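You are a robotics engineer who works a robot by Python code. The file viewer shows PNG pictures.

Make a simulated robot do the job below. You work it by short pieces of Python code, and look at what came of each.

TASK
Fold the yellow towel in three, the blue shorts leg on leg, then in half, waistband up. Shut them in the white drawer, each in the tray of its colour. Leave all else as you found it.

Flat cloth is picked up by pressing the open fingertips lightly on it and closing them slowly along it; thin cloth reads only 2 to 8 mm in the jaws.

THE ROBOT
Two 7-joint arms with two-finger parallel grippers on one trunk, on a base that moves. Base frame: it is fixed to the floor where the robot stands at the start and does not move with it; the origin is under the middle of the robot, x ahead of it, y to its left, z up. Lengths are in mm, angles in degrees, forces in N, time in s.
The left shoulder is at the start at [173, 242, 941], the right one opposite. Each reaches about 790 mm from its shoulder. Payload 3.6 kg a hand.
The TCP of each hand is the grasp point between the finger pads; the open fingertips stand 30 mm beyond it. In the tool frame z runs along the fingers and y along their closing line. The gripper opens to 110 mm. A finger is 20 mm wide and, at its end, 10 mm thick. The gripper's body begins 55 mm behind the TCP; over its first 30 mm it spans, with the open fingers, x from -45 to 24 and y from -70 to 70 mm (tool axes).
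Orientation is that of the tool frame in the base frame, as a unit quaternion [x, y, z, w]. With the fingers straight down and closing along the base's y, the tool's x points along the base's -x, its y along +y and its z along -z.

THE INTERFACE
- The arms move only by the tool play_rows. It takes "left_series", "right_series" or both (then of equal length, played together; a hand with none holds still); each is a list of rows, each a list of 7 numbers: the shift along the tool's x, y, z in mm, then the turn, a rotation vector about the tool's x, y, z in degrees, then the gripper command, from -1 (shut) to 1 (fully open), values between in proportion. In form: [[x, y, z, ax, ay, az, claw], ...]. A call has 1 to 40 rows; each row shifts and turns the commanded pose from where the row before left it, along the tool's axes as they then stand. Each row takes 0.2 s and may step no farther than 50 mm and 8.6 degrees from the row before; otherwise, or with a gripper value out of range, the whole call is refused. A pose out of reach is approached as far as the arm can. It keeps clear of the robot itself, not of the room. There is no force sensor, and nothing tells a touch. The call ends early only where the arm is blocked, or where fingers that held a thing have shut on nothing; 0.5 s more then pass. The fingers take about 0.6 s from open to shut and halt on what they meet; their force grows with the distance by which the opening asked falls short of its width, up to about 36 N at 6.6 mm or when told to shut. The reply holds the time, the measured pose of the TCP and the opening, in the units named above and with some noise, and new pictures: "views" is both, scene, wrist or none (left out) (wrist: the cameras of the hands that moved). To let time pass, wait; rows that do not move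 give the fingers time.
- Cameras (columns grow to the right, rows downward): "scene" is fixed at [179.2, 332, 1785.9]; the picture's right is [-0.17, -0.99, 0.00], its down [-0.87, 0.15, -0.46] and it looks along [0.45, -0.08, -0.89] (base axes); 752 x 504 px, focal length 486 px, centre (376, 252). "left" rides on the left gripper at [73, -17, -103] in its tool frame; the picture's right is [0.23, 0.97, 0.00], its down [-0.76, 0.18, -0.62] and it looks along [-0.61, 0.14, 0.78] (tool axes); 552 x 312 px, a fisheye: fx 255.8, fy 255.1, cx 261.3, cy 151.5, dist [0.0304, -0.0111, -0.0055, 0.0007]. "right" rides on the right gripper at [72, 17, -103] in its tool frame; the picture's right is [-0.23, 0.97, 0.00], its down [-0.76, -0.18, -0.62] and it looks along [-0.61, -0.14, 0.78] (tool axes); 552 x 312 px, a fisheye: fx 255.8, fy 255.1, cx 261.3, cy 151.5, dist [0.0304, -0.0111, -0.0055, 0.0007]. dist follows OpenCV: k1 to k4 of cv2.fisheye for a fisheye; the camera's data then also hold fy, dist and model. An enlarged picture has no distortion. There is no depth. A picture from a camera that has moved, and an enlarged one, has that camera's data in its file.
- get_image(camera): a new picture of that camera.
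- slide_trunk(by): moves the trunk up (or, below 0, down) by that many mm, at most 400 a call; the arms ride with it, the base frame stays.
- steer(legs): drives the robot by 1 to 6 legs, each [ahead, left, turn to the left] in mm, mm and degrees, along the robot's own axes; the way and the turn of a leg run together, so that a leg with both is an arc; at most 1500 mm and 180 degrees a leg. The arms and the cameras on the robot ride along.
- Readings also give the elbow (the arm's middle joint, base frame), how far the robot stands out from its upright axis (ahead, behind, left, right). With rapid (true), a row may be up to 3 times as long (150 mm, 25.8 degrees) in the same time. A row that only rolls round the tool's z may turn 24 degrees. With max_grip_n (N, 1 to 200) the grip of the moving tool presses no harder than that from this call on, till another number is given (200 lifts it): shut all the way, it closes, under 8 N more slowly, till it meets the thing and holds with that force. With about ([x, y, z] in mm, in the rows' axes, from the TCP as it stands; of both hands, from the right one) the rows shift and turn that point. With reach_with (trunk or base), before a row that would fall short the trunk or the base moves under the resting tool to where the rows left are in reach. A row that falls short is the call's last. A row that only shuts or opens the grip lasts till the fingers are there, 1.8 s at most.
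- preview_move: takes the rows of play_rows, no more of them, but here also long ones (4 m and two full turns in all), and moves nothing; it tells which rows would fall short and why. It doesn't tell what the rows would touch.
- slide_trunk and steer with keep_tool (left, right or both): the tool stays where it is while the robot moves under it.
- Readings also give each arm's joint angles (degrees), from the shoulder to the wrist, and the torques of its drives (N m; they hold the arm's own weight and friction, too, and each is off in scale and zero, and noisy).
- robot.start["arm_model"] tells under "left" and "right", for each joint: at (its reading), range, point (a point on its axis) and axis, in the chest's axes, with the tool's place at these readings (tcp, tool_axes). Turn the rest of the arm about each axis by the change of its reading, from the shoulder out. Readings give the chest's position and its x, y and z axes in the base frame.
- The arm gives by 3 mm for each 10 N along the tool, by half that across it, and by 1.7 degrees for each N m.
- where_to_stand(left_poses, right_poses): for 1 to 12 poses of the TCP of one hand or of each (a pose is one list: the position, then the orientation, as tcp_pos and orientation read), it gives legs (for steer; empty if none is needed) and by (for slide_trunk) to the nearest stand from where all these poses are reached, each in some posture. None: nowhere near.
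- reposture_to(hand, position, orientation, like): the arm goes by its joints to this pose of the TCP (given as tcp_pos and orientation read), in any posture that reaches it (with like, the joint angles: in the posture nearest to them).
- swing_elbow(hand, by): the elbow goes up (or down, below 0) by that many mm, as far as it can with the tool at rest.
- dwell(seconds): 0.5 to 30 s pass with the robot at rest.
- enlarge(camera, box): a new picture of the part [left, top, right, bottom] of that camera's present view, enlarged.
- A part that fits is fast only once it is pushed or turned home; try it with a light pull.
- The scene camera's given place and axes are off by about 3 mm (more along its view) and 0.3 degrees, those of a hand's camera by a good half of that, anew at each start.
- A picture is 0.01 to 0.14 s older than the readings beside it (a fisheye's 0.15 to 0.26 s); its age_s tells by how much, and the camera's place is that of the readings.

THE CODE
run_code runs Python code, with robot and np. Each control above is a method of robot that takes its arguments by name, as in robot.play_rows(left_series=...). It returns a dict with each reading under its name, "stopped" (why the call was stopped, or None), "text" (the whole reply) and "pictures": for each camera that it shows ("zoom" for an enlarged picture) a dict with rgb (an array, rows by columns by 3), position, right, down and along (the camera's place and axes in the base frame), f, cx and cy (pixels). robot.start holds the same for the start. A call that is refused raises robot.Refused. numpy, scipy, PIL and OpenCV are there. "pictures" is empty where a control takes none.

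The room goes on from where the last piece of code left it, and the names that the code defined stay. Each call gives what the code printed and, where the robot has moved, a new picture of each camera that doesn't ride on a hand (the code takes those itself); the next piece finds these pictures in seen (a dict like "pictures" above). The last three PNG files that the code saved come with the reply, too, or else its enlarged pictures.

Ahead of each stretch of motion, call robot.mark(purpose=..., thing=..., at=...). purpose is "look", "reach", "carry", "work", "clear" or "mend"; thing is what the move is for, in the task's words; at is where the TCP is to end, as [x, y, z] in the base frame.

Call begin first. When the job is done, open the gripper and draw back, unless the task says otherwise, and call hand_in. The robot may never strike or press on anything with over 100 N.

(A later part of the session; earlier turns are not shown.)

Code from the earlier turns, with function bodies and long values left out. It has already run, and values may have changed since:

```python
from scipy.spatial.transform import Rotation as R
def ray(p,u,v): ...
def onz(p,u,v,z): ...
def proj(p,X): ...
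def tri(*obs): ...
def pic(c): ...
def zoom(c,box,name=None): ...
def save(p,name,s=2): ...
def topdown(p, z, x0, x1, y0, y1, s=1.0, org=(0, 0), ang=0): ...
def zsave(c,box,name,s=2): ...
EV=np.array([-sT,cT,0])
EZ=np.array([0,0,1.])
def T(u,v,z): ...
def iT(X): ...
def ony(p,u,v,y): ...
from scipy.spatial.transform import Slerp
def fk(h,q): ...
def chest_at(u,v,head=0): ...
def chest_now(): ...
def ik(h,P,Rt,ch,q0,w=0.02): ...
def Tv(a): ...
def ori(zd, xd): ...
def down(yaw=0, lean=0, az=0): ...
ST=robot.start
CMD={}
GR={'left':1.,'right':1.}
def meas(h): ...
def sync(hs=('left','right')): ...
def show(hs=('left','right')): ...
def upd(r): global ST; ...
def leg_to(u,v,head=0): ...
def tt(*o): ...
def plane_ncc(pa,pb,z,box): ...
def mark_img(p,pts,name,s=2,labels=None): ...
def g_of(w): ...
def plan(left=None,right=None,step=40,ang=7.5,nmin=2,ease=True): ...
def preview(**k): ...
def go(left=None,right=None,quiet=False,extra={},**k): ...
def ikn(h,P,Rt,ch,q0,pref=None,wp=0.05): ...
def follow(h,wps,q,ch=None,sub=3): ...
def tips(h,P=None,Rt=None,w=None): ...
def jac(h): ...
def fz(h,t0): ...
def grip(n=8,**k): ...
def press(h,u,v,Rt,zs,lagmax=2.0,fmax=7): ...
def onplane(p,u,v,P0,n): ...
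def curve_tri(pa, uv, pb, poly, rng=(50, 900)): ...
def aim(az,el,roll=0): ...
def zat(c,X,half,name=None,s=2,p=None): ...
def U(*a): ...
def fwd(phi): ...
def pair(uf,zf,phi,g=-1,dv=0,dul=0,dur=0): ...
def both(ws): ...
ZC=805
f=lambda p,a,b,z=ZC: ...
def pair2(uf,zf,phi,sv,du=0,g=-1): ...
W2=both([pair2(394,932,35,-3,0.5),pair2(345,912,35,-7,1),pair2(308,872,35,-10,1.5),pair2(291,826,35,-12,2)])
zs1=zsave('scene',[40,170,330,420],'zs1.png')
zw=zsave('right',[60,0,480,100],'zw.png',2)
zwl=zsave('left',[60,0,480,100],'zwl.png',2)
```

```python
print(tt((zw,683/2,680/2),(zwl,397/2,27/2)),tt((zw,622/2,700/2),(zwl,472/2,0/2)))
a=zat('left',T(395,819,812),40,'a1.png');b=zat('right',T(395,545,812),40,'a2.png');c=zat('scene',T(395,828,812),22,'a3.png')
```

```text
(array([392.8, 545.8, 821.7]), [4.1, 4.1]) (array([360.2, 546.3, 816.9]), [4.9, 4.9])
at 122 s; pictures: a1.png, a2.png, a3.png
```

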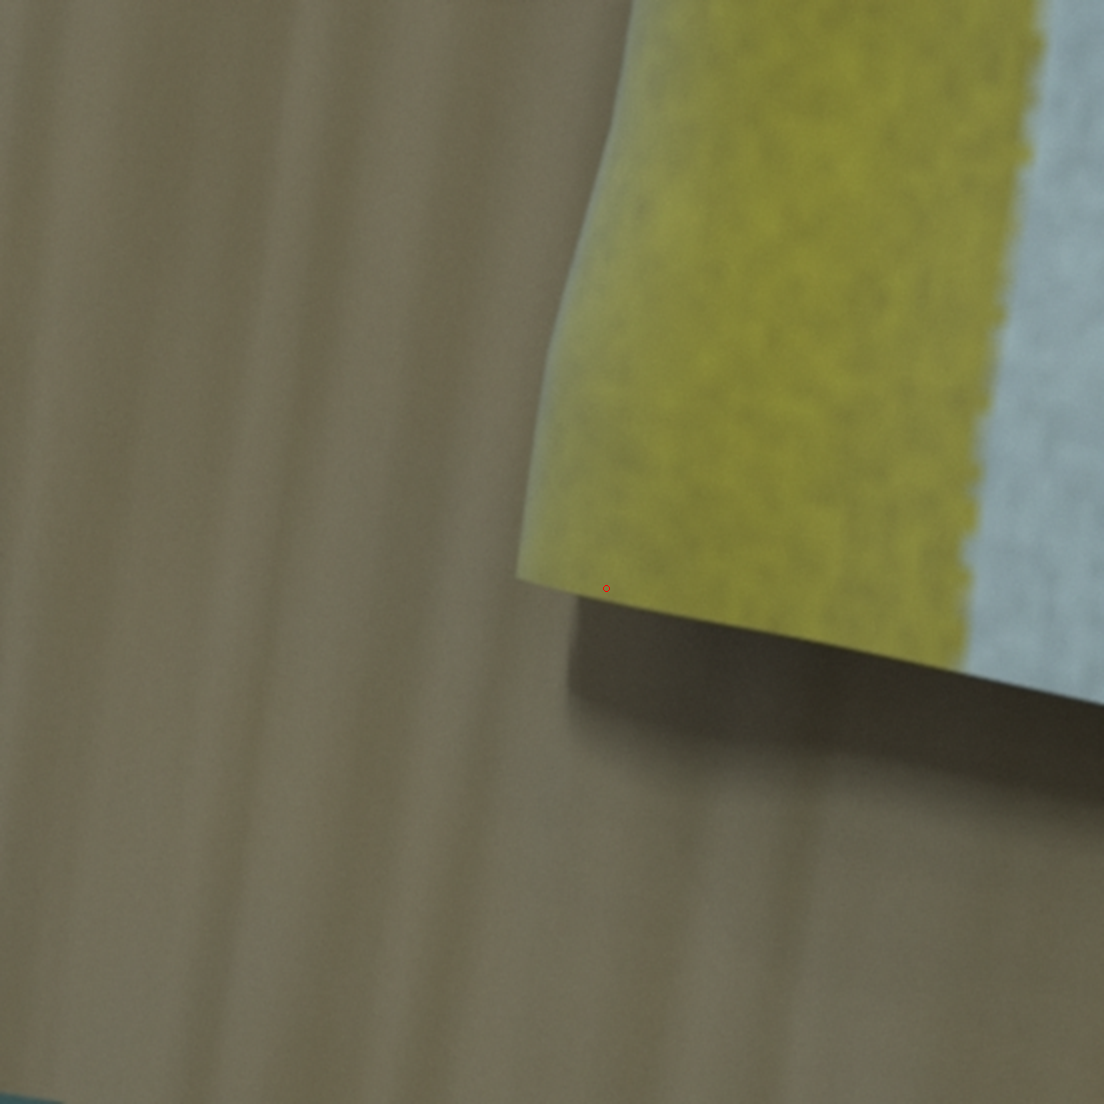

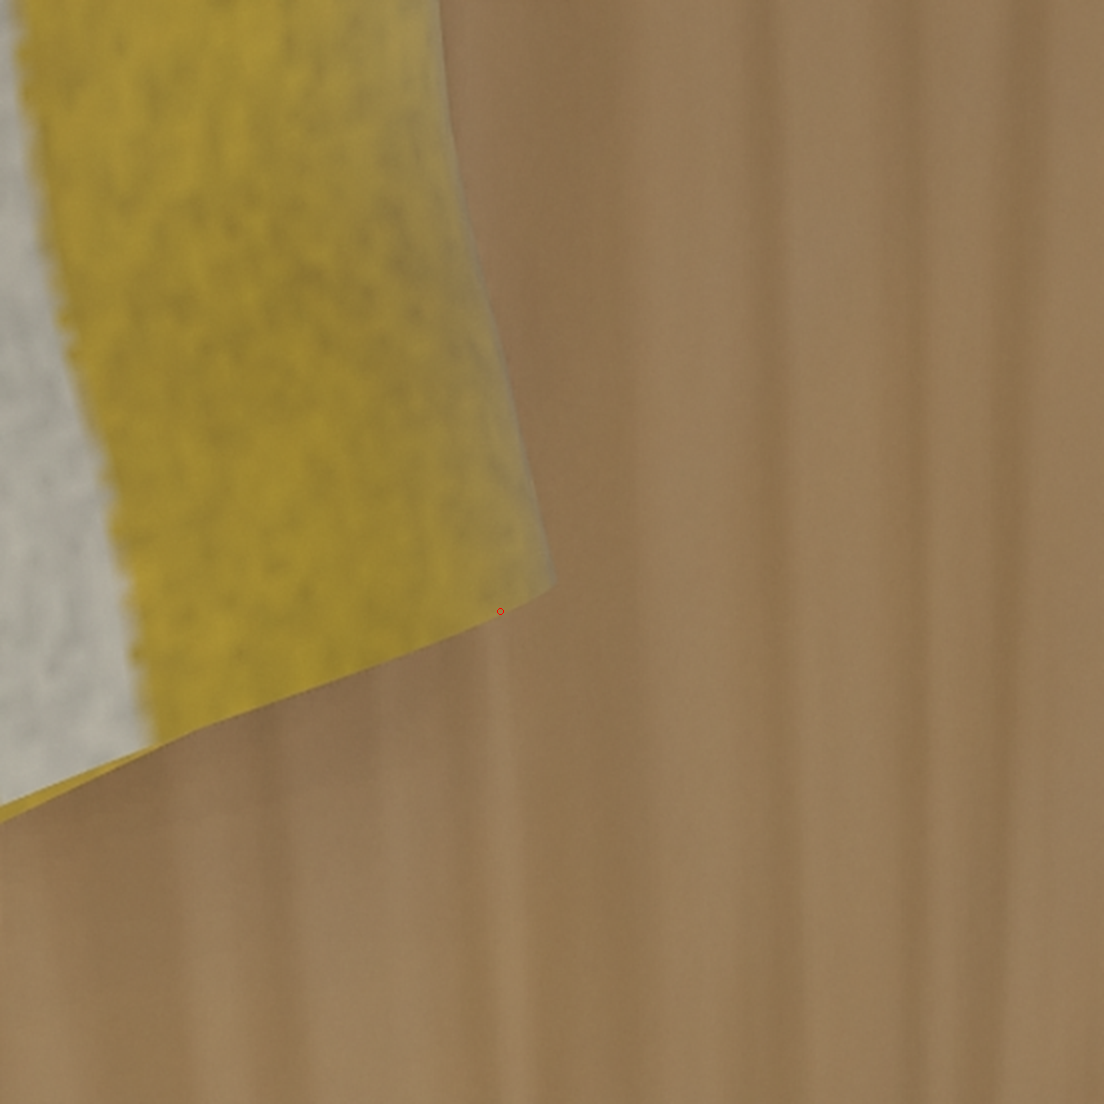

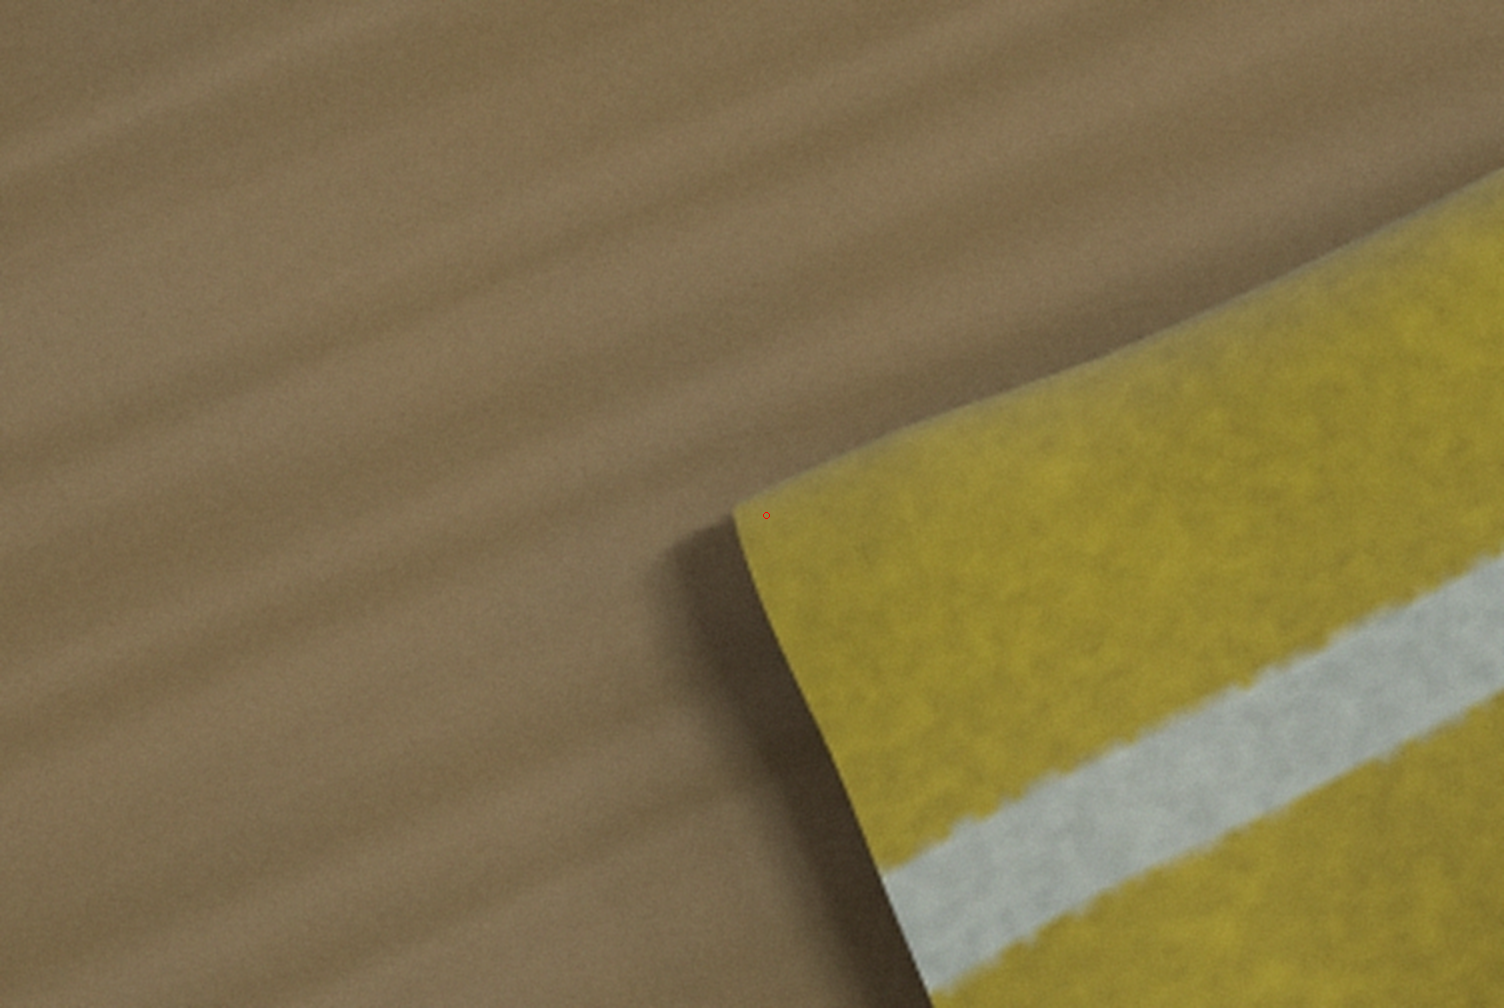

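```python
robot.mark(purpose='clear',thing='yellow towel',at=T(230,535,905).tolist())
ws={}
for h in ('left','right'):
    P,Rt=CMD[h];ws[h]=[(P+Tv([-4,0,9]),Rt,g_of(32))]
go(**ws,nmin=3,ease=False,quiet=True)
robot.mark(purpose='reach',thing='yellow towel',at=T(130,545,830).tolist())
ws={}
for h,v,yaw in (('left',795,90),('right',545,-90)):
    P,Rt=CMD[h];Rm=Slerp([0,1],R.concatenate([Rt,down(yaw)]))
    ws[h]=[(P+Rt.apply([0,0,-45])+Tv([-8,0,0]),Rt,g_of(40)),(T(185,v+(20 if h=='left' else -12),905),Rm(0.5),g_of(50)),(T(130,v,885),down(yaw),g_of(54))]
go(**ws,step=25,ang=7)
zs1=zsave('scene',[40,170,330,420],'zs1.png')
zw=zsave('right',[60,0,480,100],'zw.png',2);zwl=zsave('left',[60,0,480,100],'zwl.png',2)
```

```text
10 rows
left tcp [129.5 793.8 883.2] err [-0.5 -1.2 -1.8] 0.2 z [0.0, -0.0, -1.0] x [-0.0, -1.0, 0.0] w 53.9
    q [111.2, 57.2, -111.6, 118.2, -118.7, 90.0, -56.6] elbow [ -36.5 1020.  1146. ] tau [12.85, -1.6, 6.44, -0.03, 0.03, -0.07, -0.01]
right tcp [130.3 544.7 885.3] err [ 0.3 -0.3  0.3] 0.4 z [0.0, 0.01, -1.0] x [-0.0, 1.0, 0.01] w 52.4
    q [104.1, 10.2, -101.6, 98.0, -117.5, 93.6, -30.5] elbow [  89.2  262.9 1131.9] tau [18.36, 0.71, 7.18, 1.29, 0.07, 0.23, 0.06]
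t 125.9 robot [-315.   529.9] 0.3 chest [-243.4  530.2 1129.3] stopped None
at 126 s; pictures: scene, zs1.png, zw.png, zwl.png
```

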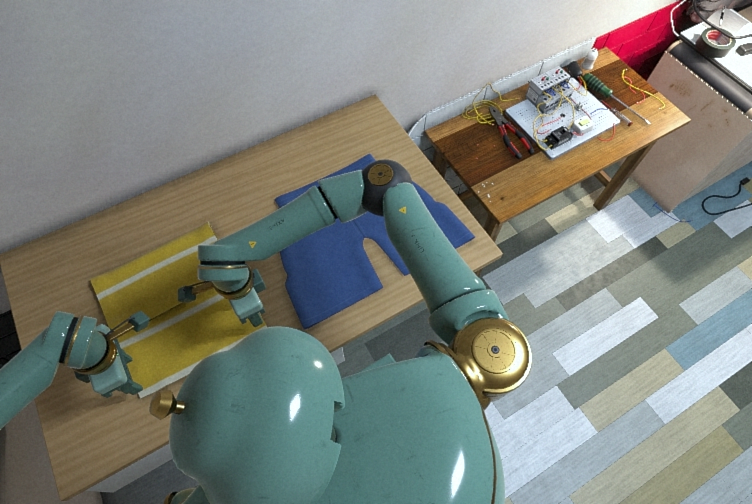

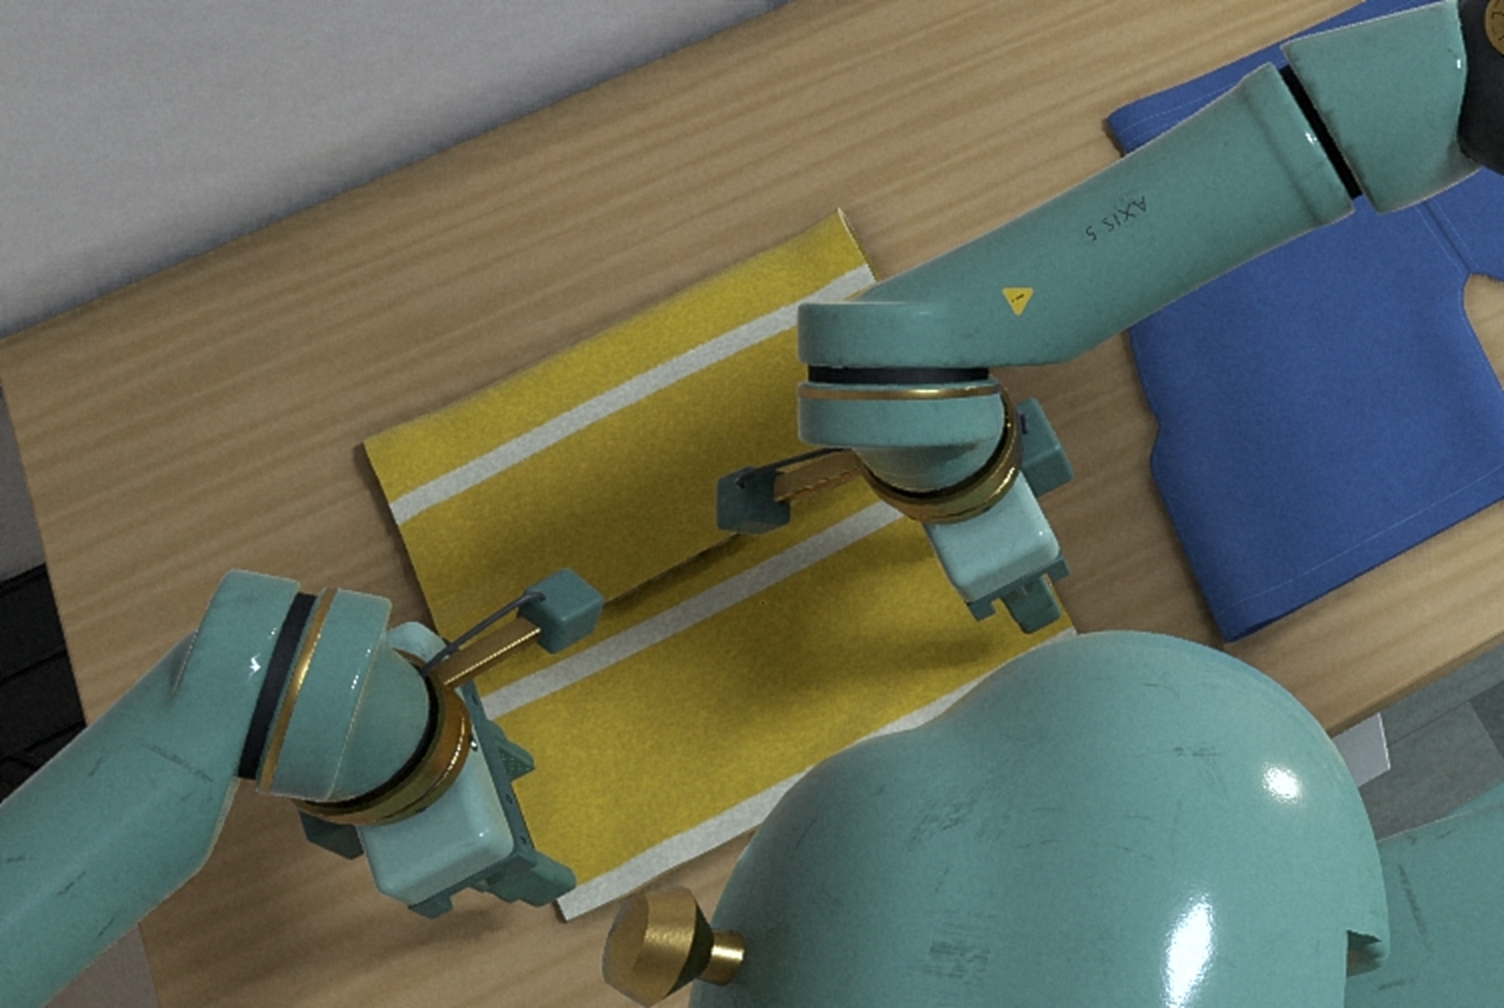

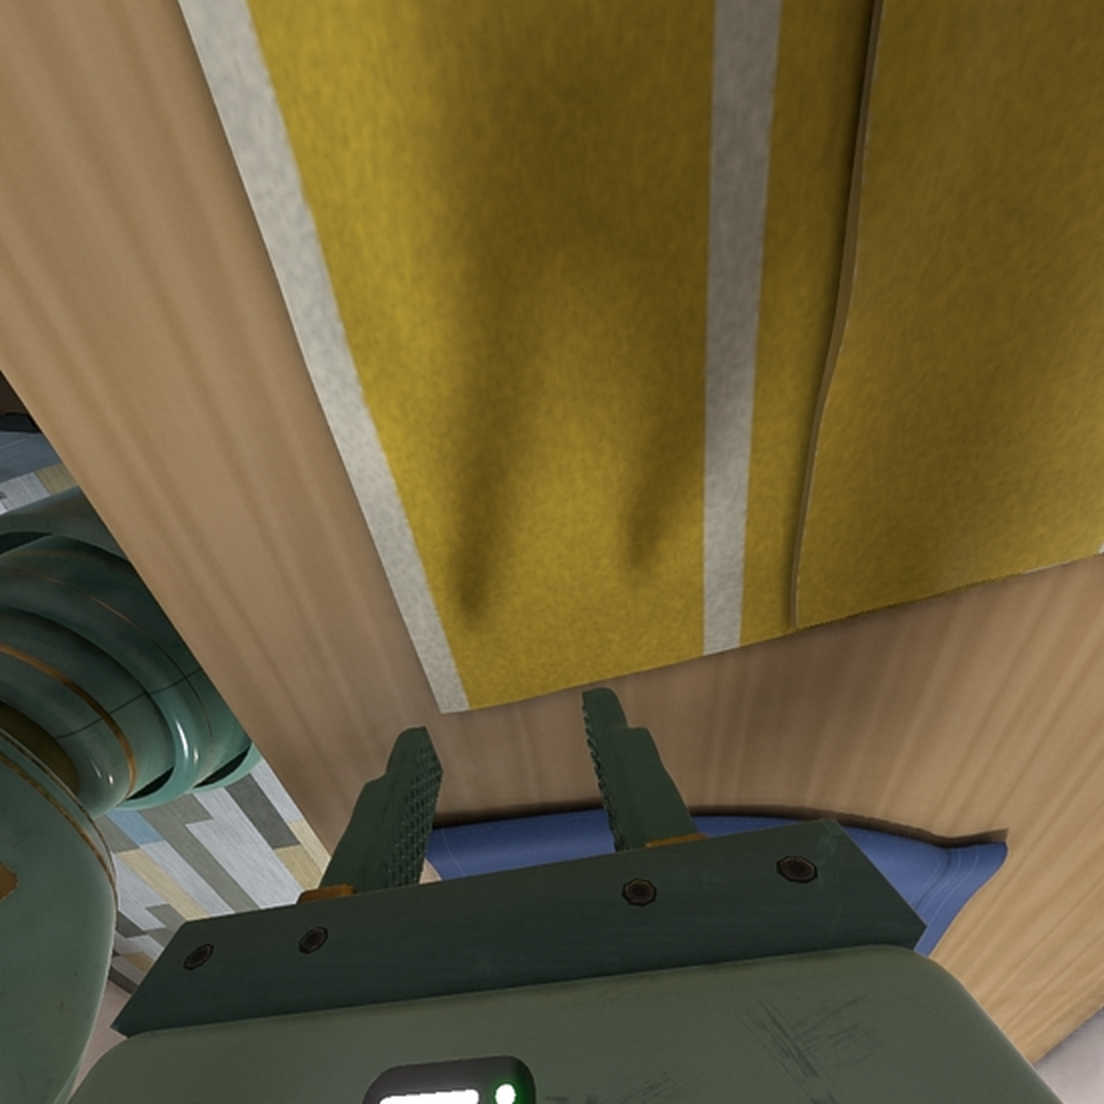

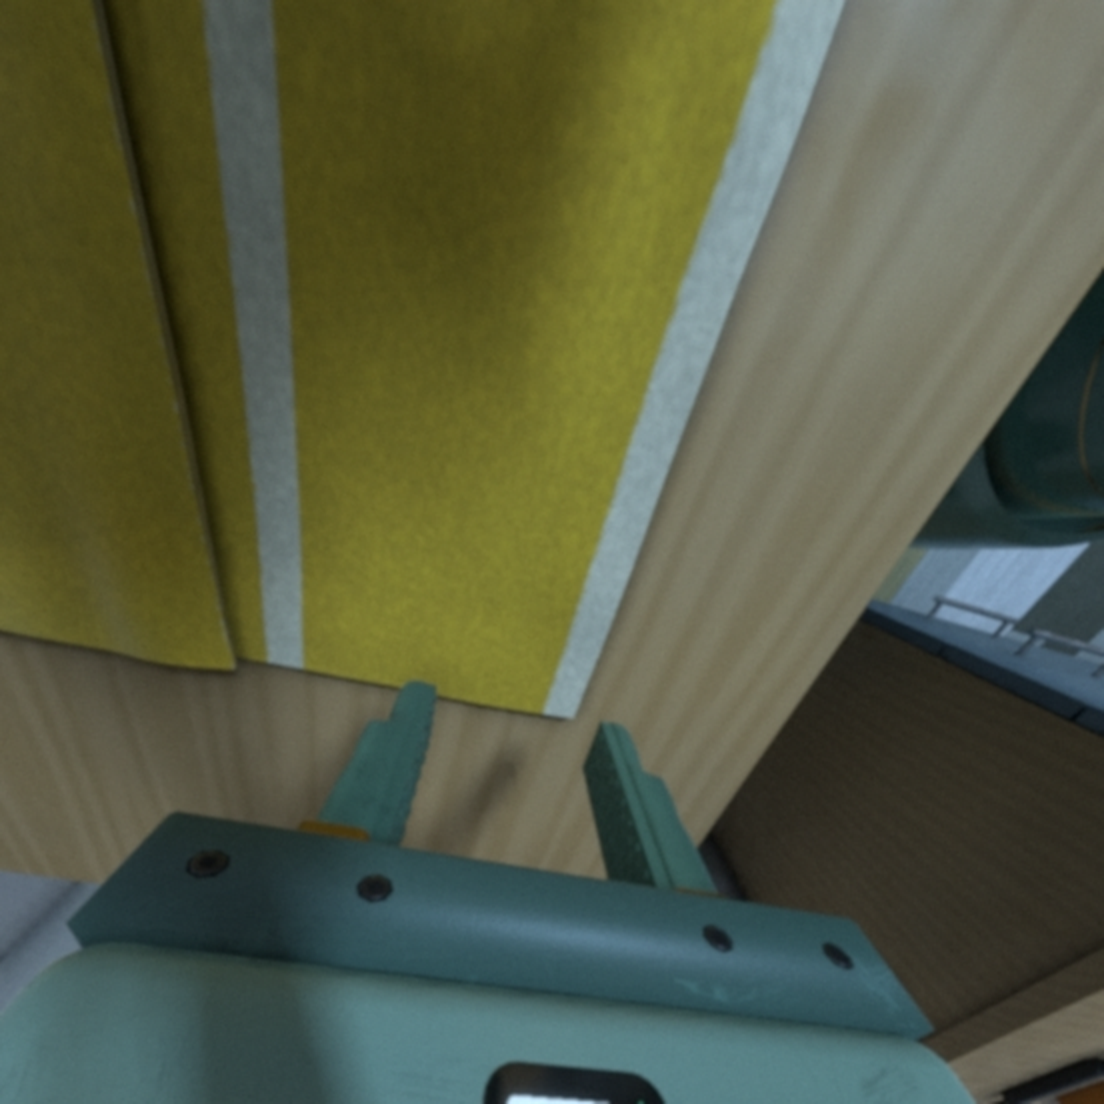

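```python
cR_=f(zw,441,713);cL_=f(zwl,574,719)
print('right corner',cR_,'S3',f(zw,704,655),f(zw,740,647),'hem',f(zw,795,628,809),f(zw,878,0,809),'near hem far end',f(zw,178,0))
print('left corner',cL_,'S3',f(zwl,303,669),f(zwl,267,662),'hem',f(zwl,236,669,809),f(zwl,100,0,809),'near hem far end',f(zwl,847,0))
OP=52
uR,vR=cR_[0]+8+OP/2,cR_[1]+12;uL,vL=cL_[0]+8+OP/2,cL_[1]-12
go(left=[(T(uL,vL,840),down(90),g_of(OP))],right=[(T(uR,vR,838),down(-90),g_of(OP))],step=22)
def press2(tg,dz=3,n=5,lagmax=1.8,fmax=6):
    t0={h:np.array(ST[h+'_joint torques']) for h in tg};e0={h:ST[h+'_tcp_pos'][2]-CMD[h][0][2] for h in tg};act=list(tg)
    for i in range(n):
        go(**{h:[(CMD[h][0]-dz*EZ,CMD[h][1],GR[h])] for h in act},nmin=1,ease=False,quiet=True)
        for h in list(act):
            lag=ST[h+'_tcp_pos'][2]-CMD[h][0][2]-e0[h];F=fz(h,t0[h]);print(h,round(CMD[h][0][2],1),ST[h+'_tcp_pos'][2],round(lag,1),round(F,1))
            if lag>lagmax or F>fmax: act.remove(h)
        if not act: break
press2(['left','right'],dz=3.5)
a=zsave('left',[190,30,340,180],'a1.png');b=zsave('right',[190,30,340,180],'a2.png')
```

```text
right corner [ 94.4 533.7] S3 [211.8 534.4] [226.4 534.5] hem [245.4 539.2] [240.8 674.5] near hem far end [ 93.  710.1]
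left corner [ 96.4 808.3] S3 [216.6 812. ] [231.3 812.3] hem [242.4 816.4] [247.6 668.5] near hem far end [ 93.2 631.3]
4 rows
left tcp [130.6 794.6 838.3] err [ 0.2 -1.6 -1.7] 0.2 z [0.0, -0.0, -1.0] x [-0.0, -1.0, 0.0] w 50.8
    q [104.9, 56.0, -112.7, 115.8, -121.9, 84.3, -54.0] elbow [ -29.9 1016.8 1125. ] tau [12.71, -1.06, 6.24, 0.13, -0.03, -0.05, 0.0]
right tcp [128.1 545.5 838.4] err [-0.3 -0.2  0.4] 0.4 z [0.0, 0.01, -1.0] x [-0.0, 1.0, 0.01] w 52.4
    q [99.1, 9.2, -104.6, 96.1, -120.9, 89.4, -28.5] elbow [  88.8  267.4 1104. ] tau [18.49, 0.55, 7.07, 1.72, 0.05, 0.27, 0.03]
t 127.4 robot [-315.1  529.9] 0.3 chest [-243.5  530.2 1129.4] stopped None
left 836.5 836.6 1.8 3.0
right 834.5 834.9 0.0 0.7
right 831.0 832.2 0.8 3.2
right 827.5 831.2 3.3 10.1
at 129 s; pictures: scene, a1.png, a2.png
```

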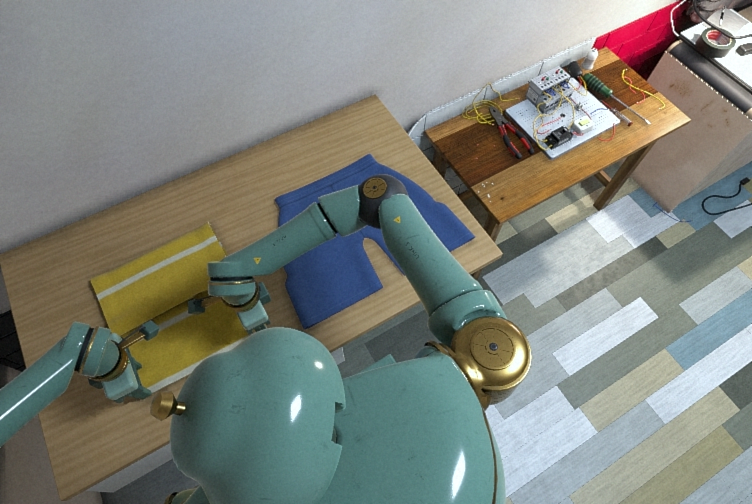

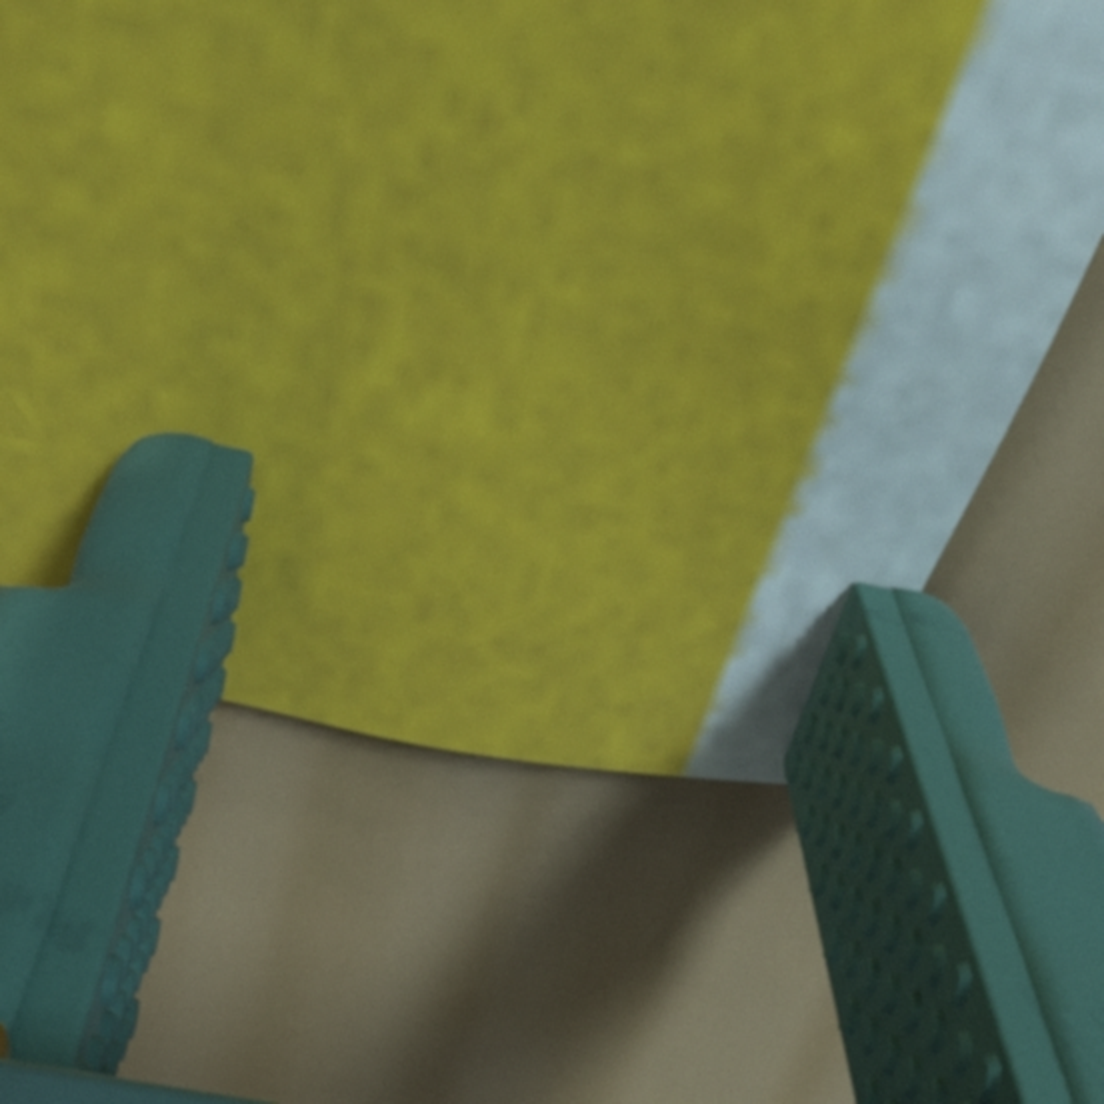

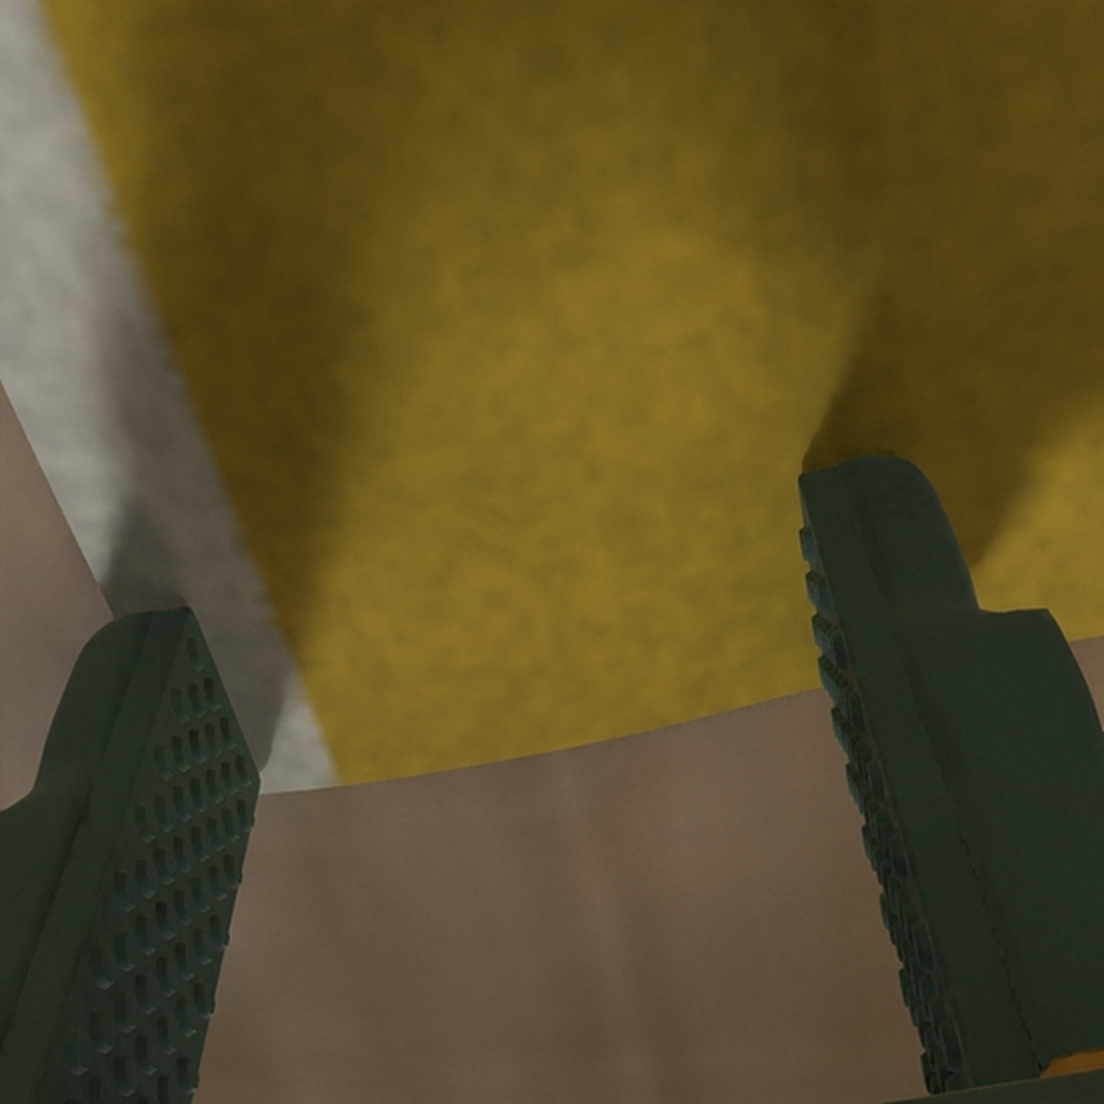

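```python
robot.mark(purpose='work',thing='yellow towel',at=T(uR+22,vR,829).tolist())
go(left=[(CMD['left'][0]+Tv([22,0,-2]),down(90),-1)],right=[(CMD['right'][0]+Tv([22,0,1.5]),down(-90),-1)],nmin=9,ease=False)
a=zsave('left',[160,10,370,190],'a1.png');b=zsave('right',[160,10,370,190],'a2.png')
```

```text
9 rows
left tcp [149.8 794.5 836.3] err [-2.6 -1.7  1.8] 0.3 z [-0.0, -0.0, -1.0] x [0.0, -1.0, 0.0] w 7.1
    q [104.2, 53.7, -111.9, 110.5, -119.8, 83.9, -56.8] elbow [ -20.5 1007.9 1122.8] tau [11.16, -0.03, 4.28, -0.61, -0.73, -0.37, -0.01]
right tcp [148.5 547.1 832.6] err [-1.9  1.4  3.6] 0.4 z [-0.0, 0.01, -1.0] x [-0.0, 1.0, 0.01] w 4.7
    q [98.4, 8.1, -104.8, 90.3, -119.3, 88.6, -33.0] elbow [  89.   273.7 1099.8] tau [15.7, 1.51, 4.67, 0.54, -0.55, 0.38, 0.07]
t 131.0 robot [-315.1  529.9] 0.3 chest [-244.9  529.6 1129.5] stopped None
at 131 s; pictures: scene, a1.png, a2.png
```

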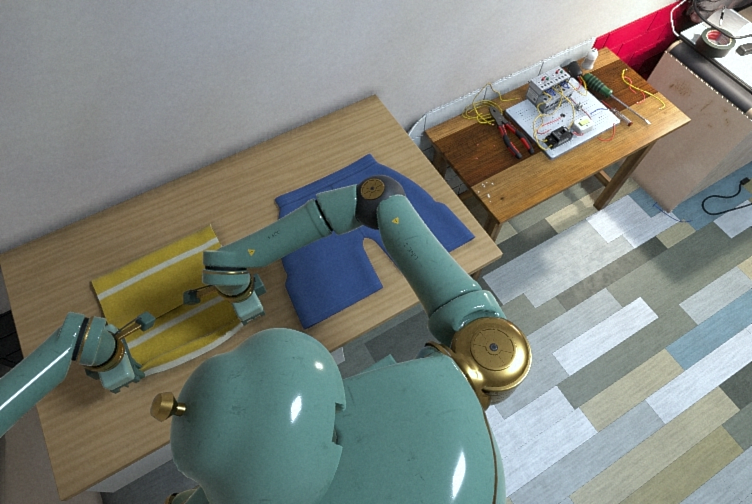

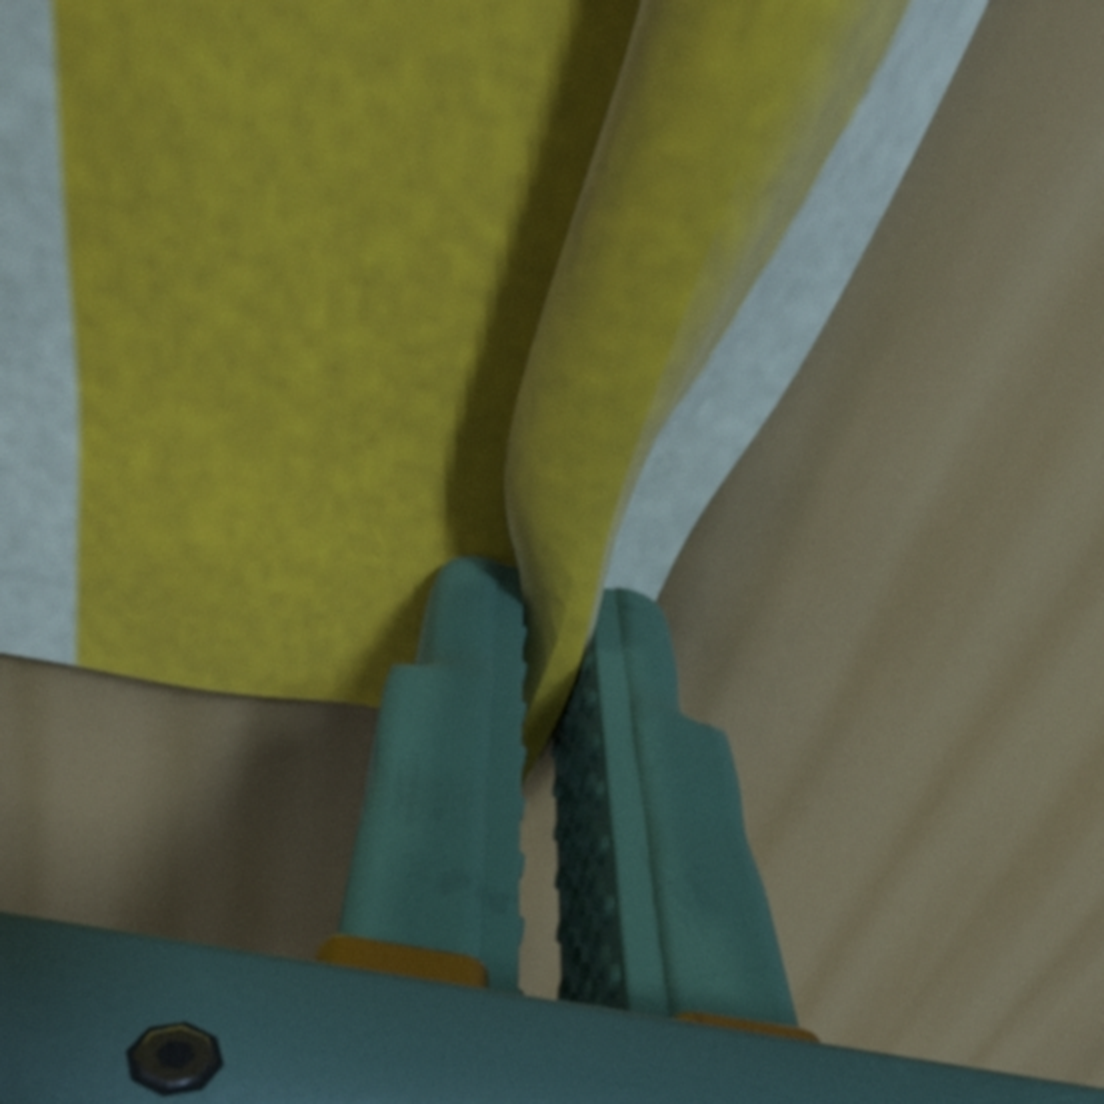

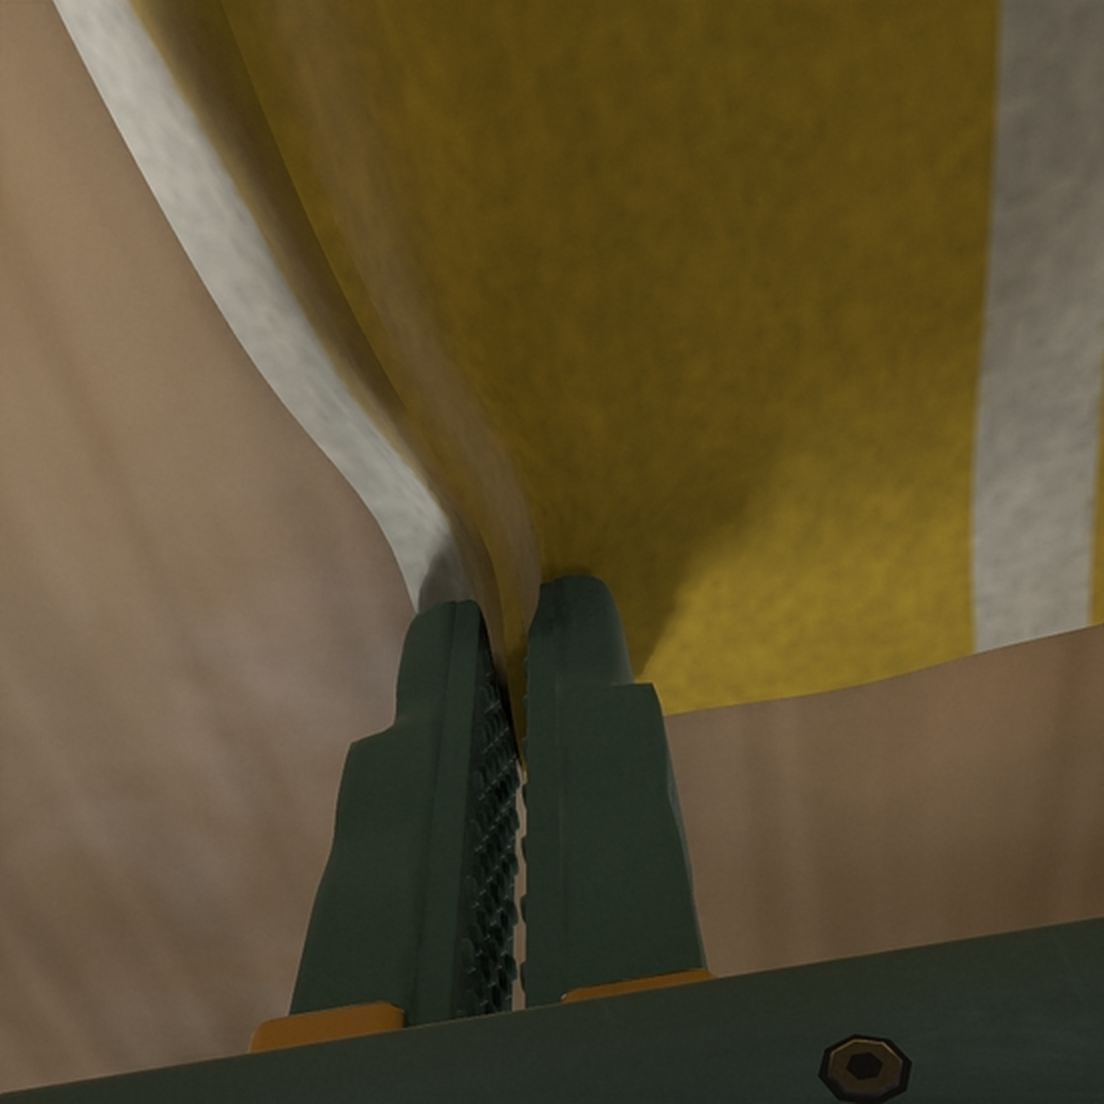

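```python
def pr(uf,zf,phi,sv,g=-1):
    u=uf-30*np.sin(np.radians(phi));z=zf+30*np.cos(np.radians(phi))
    return (T(u,796.5+sv,z+3),fwd(phi)*down(90),g),(T(u+1,545.5+sv,z-1),fwd(phi)*down(-90),g)
W3=both([pr(160,840,0,1),pr(190,878,0,2),pr(237,896,-3,4),pr(285,882,-6,6),pr(315,853,-9,7),pr(324,832,-10,8)])
o,_=plan(**W3,step=20);t=robot.preview_move(**o)['text'];print(t)
if 'every row' in t:
    robot.mark(purpose='work',thing='yellow towel',at=W3['right'][-1][0].tolist())
    go(**W3,step=20)
    zs1=zsave('scene',[40,170,330,420],'zs1.png')
    zw=zsave('right',[60,0,480,100],'zw.png',2);zwl=zsave('left',[60,0,480,100],'zwl.png',2)
```

```text
right hand would fall short: row 11, 12, 13, 14 (row 11: the arm is stretched; short by 7.0 mm and 0.0 degrees; the last pose is in reach with the trunk moved by -150.0 mm; with reach_with the robot looks for a place from which the rows are in reach)
at 131 s; pictures: scene
```

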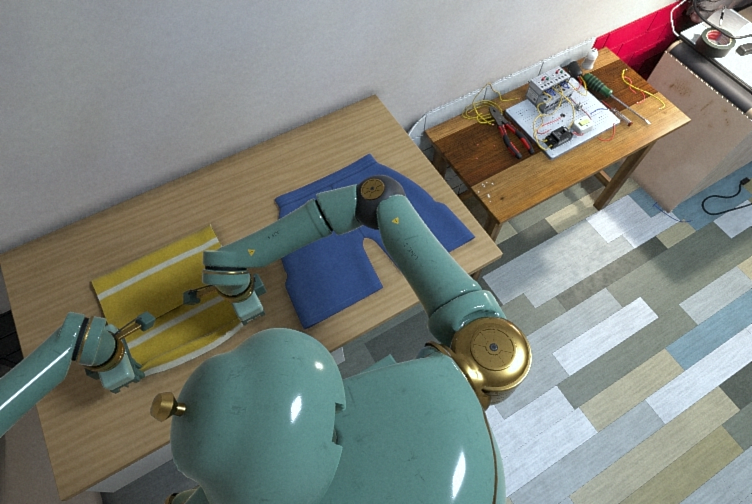

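```python
def at_tip(u,v,z,Rt): return T(u,v,z)-Rt.apply([0,0,30])
def pr(uf,zf,phi,inw,sv,g=-1):
    a=fwd(phi)*down(90);b=fwd(phi)*down(-90,inw,90)
    return (at_tip(uf,796.5+sv,zf+3,a),a,g),(at_tip(uf+1,545.5+sv,zf-1,b),b,g)
W3=both([pr(160,840,0,0,1),pr(190,878,0,2,2),pr(237,896,2,5,4),pr(285,882,4,8,6),pr(315,853,6,10,7),pr(324,832,6,10,8)])
o,_=plan(**W3,step=20);t=robot.preview_move(**o)['text'];print(t)
if 'every row' in t:
    robot.mark(purpose='work',thing='yellow towel',at=W3['right'][-1][0].tolist())
    go(**W3,step=20)
    zs1=zsave('scene',[40,170,330,420],'zs1.png')
    zw=zsave('right',[60,0,480,100],'zw.png',2);zwl=zsave('left',[60,0,480,100],'zwl.png',2)
```

```text
every row is in reach
14 rows
left tcp [321.1 803.1 863.7] err [ 0.3 -1.4 -1.1] 0.2 z [0.1, -0.0, -0.99] x [-0.0, -1.0, 0.0] w 6.5
    q [103.3, 34.1, -107.6, 67.2, -109.2, 82.9, -81.4] elbow [  47.4  924.4 1124.1] tau [19.12, 1.49, 5.14, -1.25, -0.72, -0.14, 0.01]
right tcp [321.1 548.7 860.6] err [-0.8  0.4  0.2] 0.3 z [0.1, 0.18, -0.98] x [-0.02, 0.98, 0.18] w 4.7
    q [96.7, -1.5, -98.6, 45.0, -108.2, 81.7, -67.7] elbow [  85.8  327.5 1094.1] tau [22.33, 0.49, 4.67, -0.09, -0.2, 0.3, -0.03]
t 134.5 robot [-315.1  529.9] 0.3 chest [-243.3  529.8 1129.5] stopped None
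at 134 s; pictures: scene, zs1.png, zw.png, zwl.png
```

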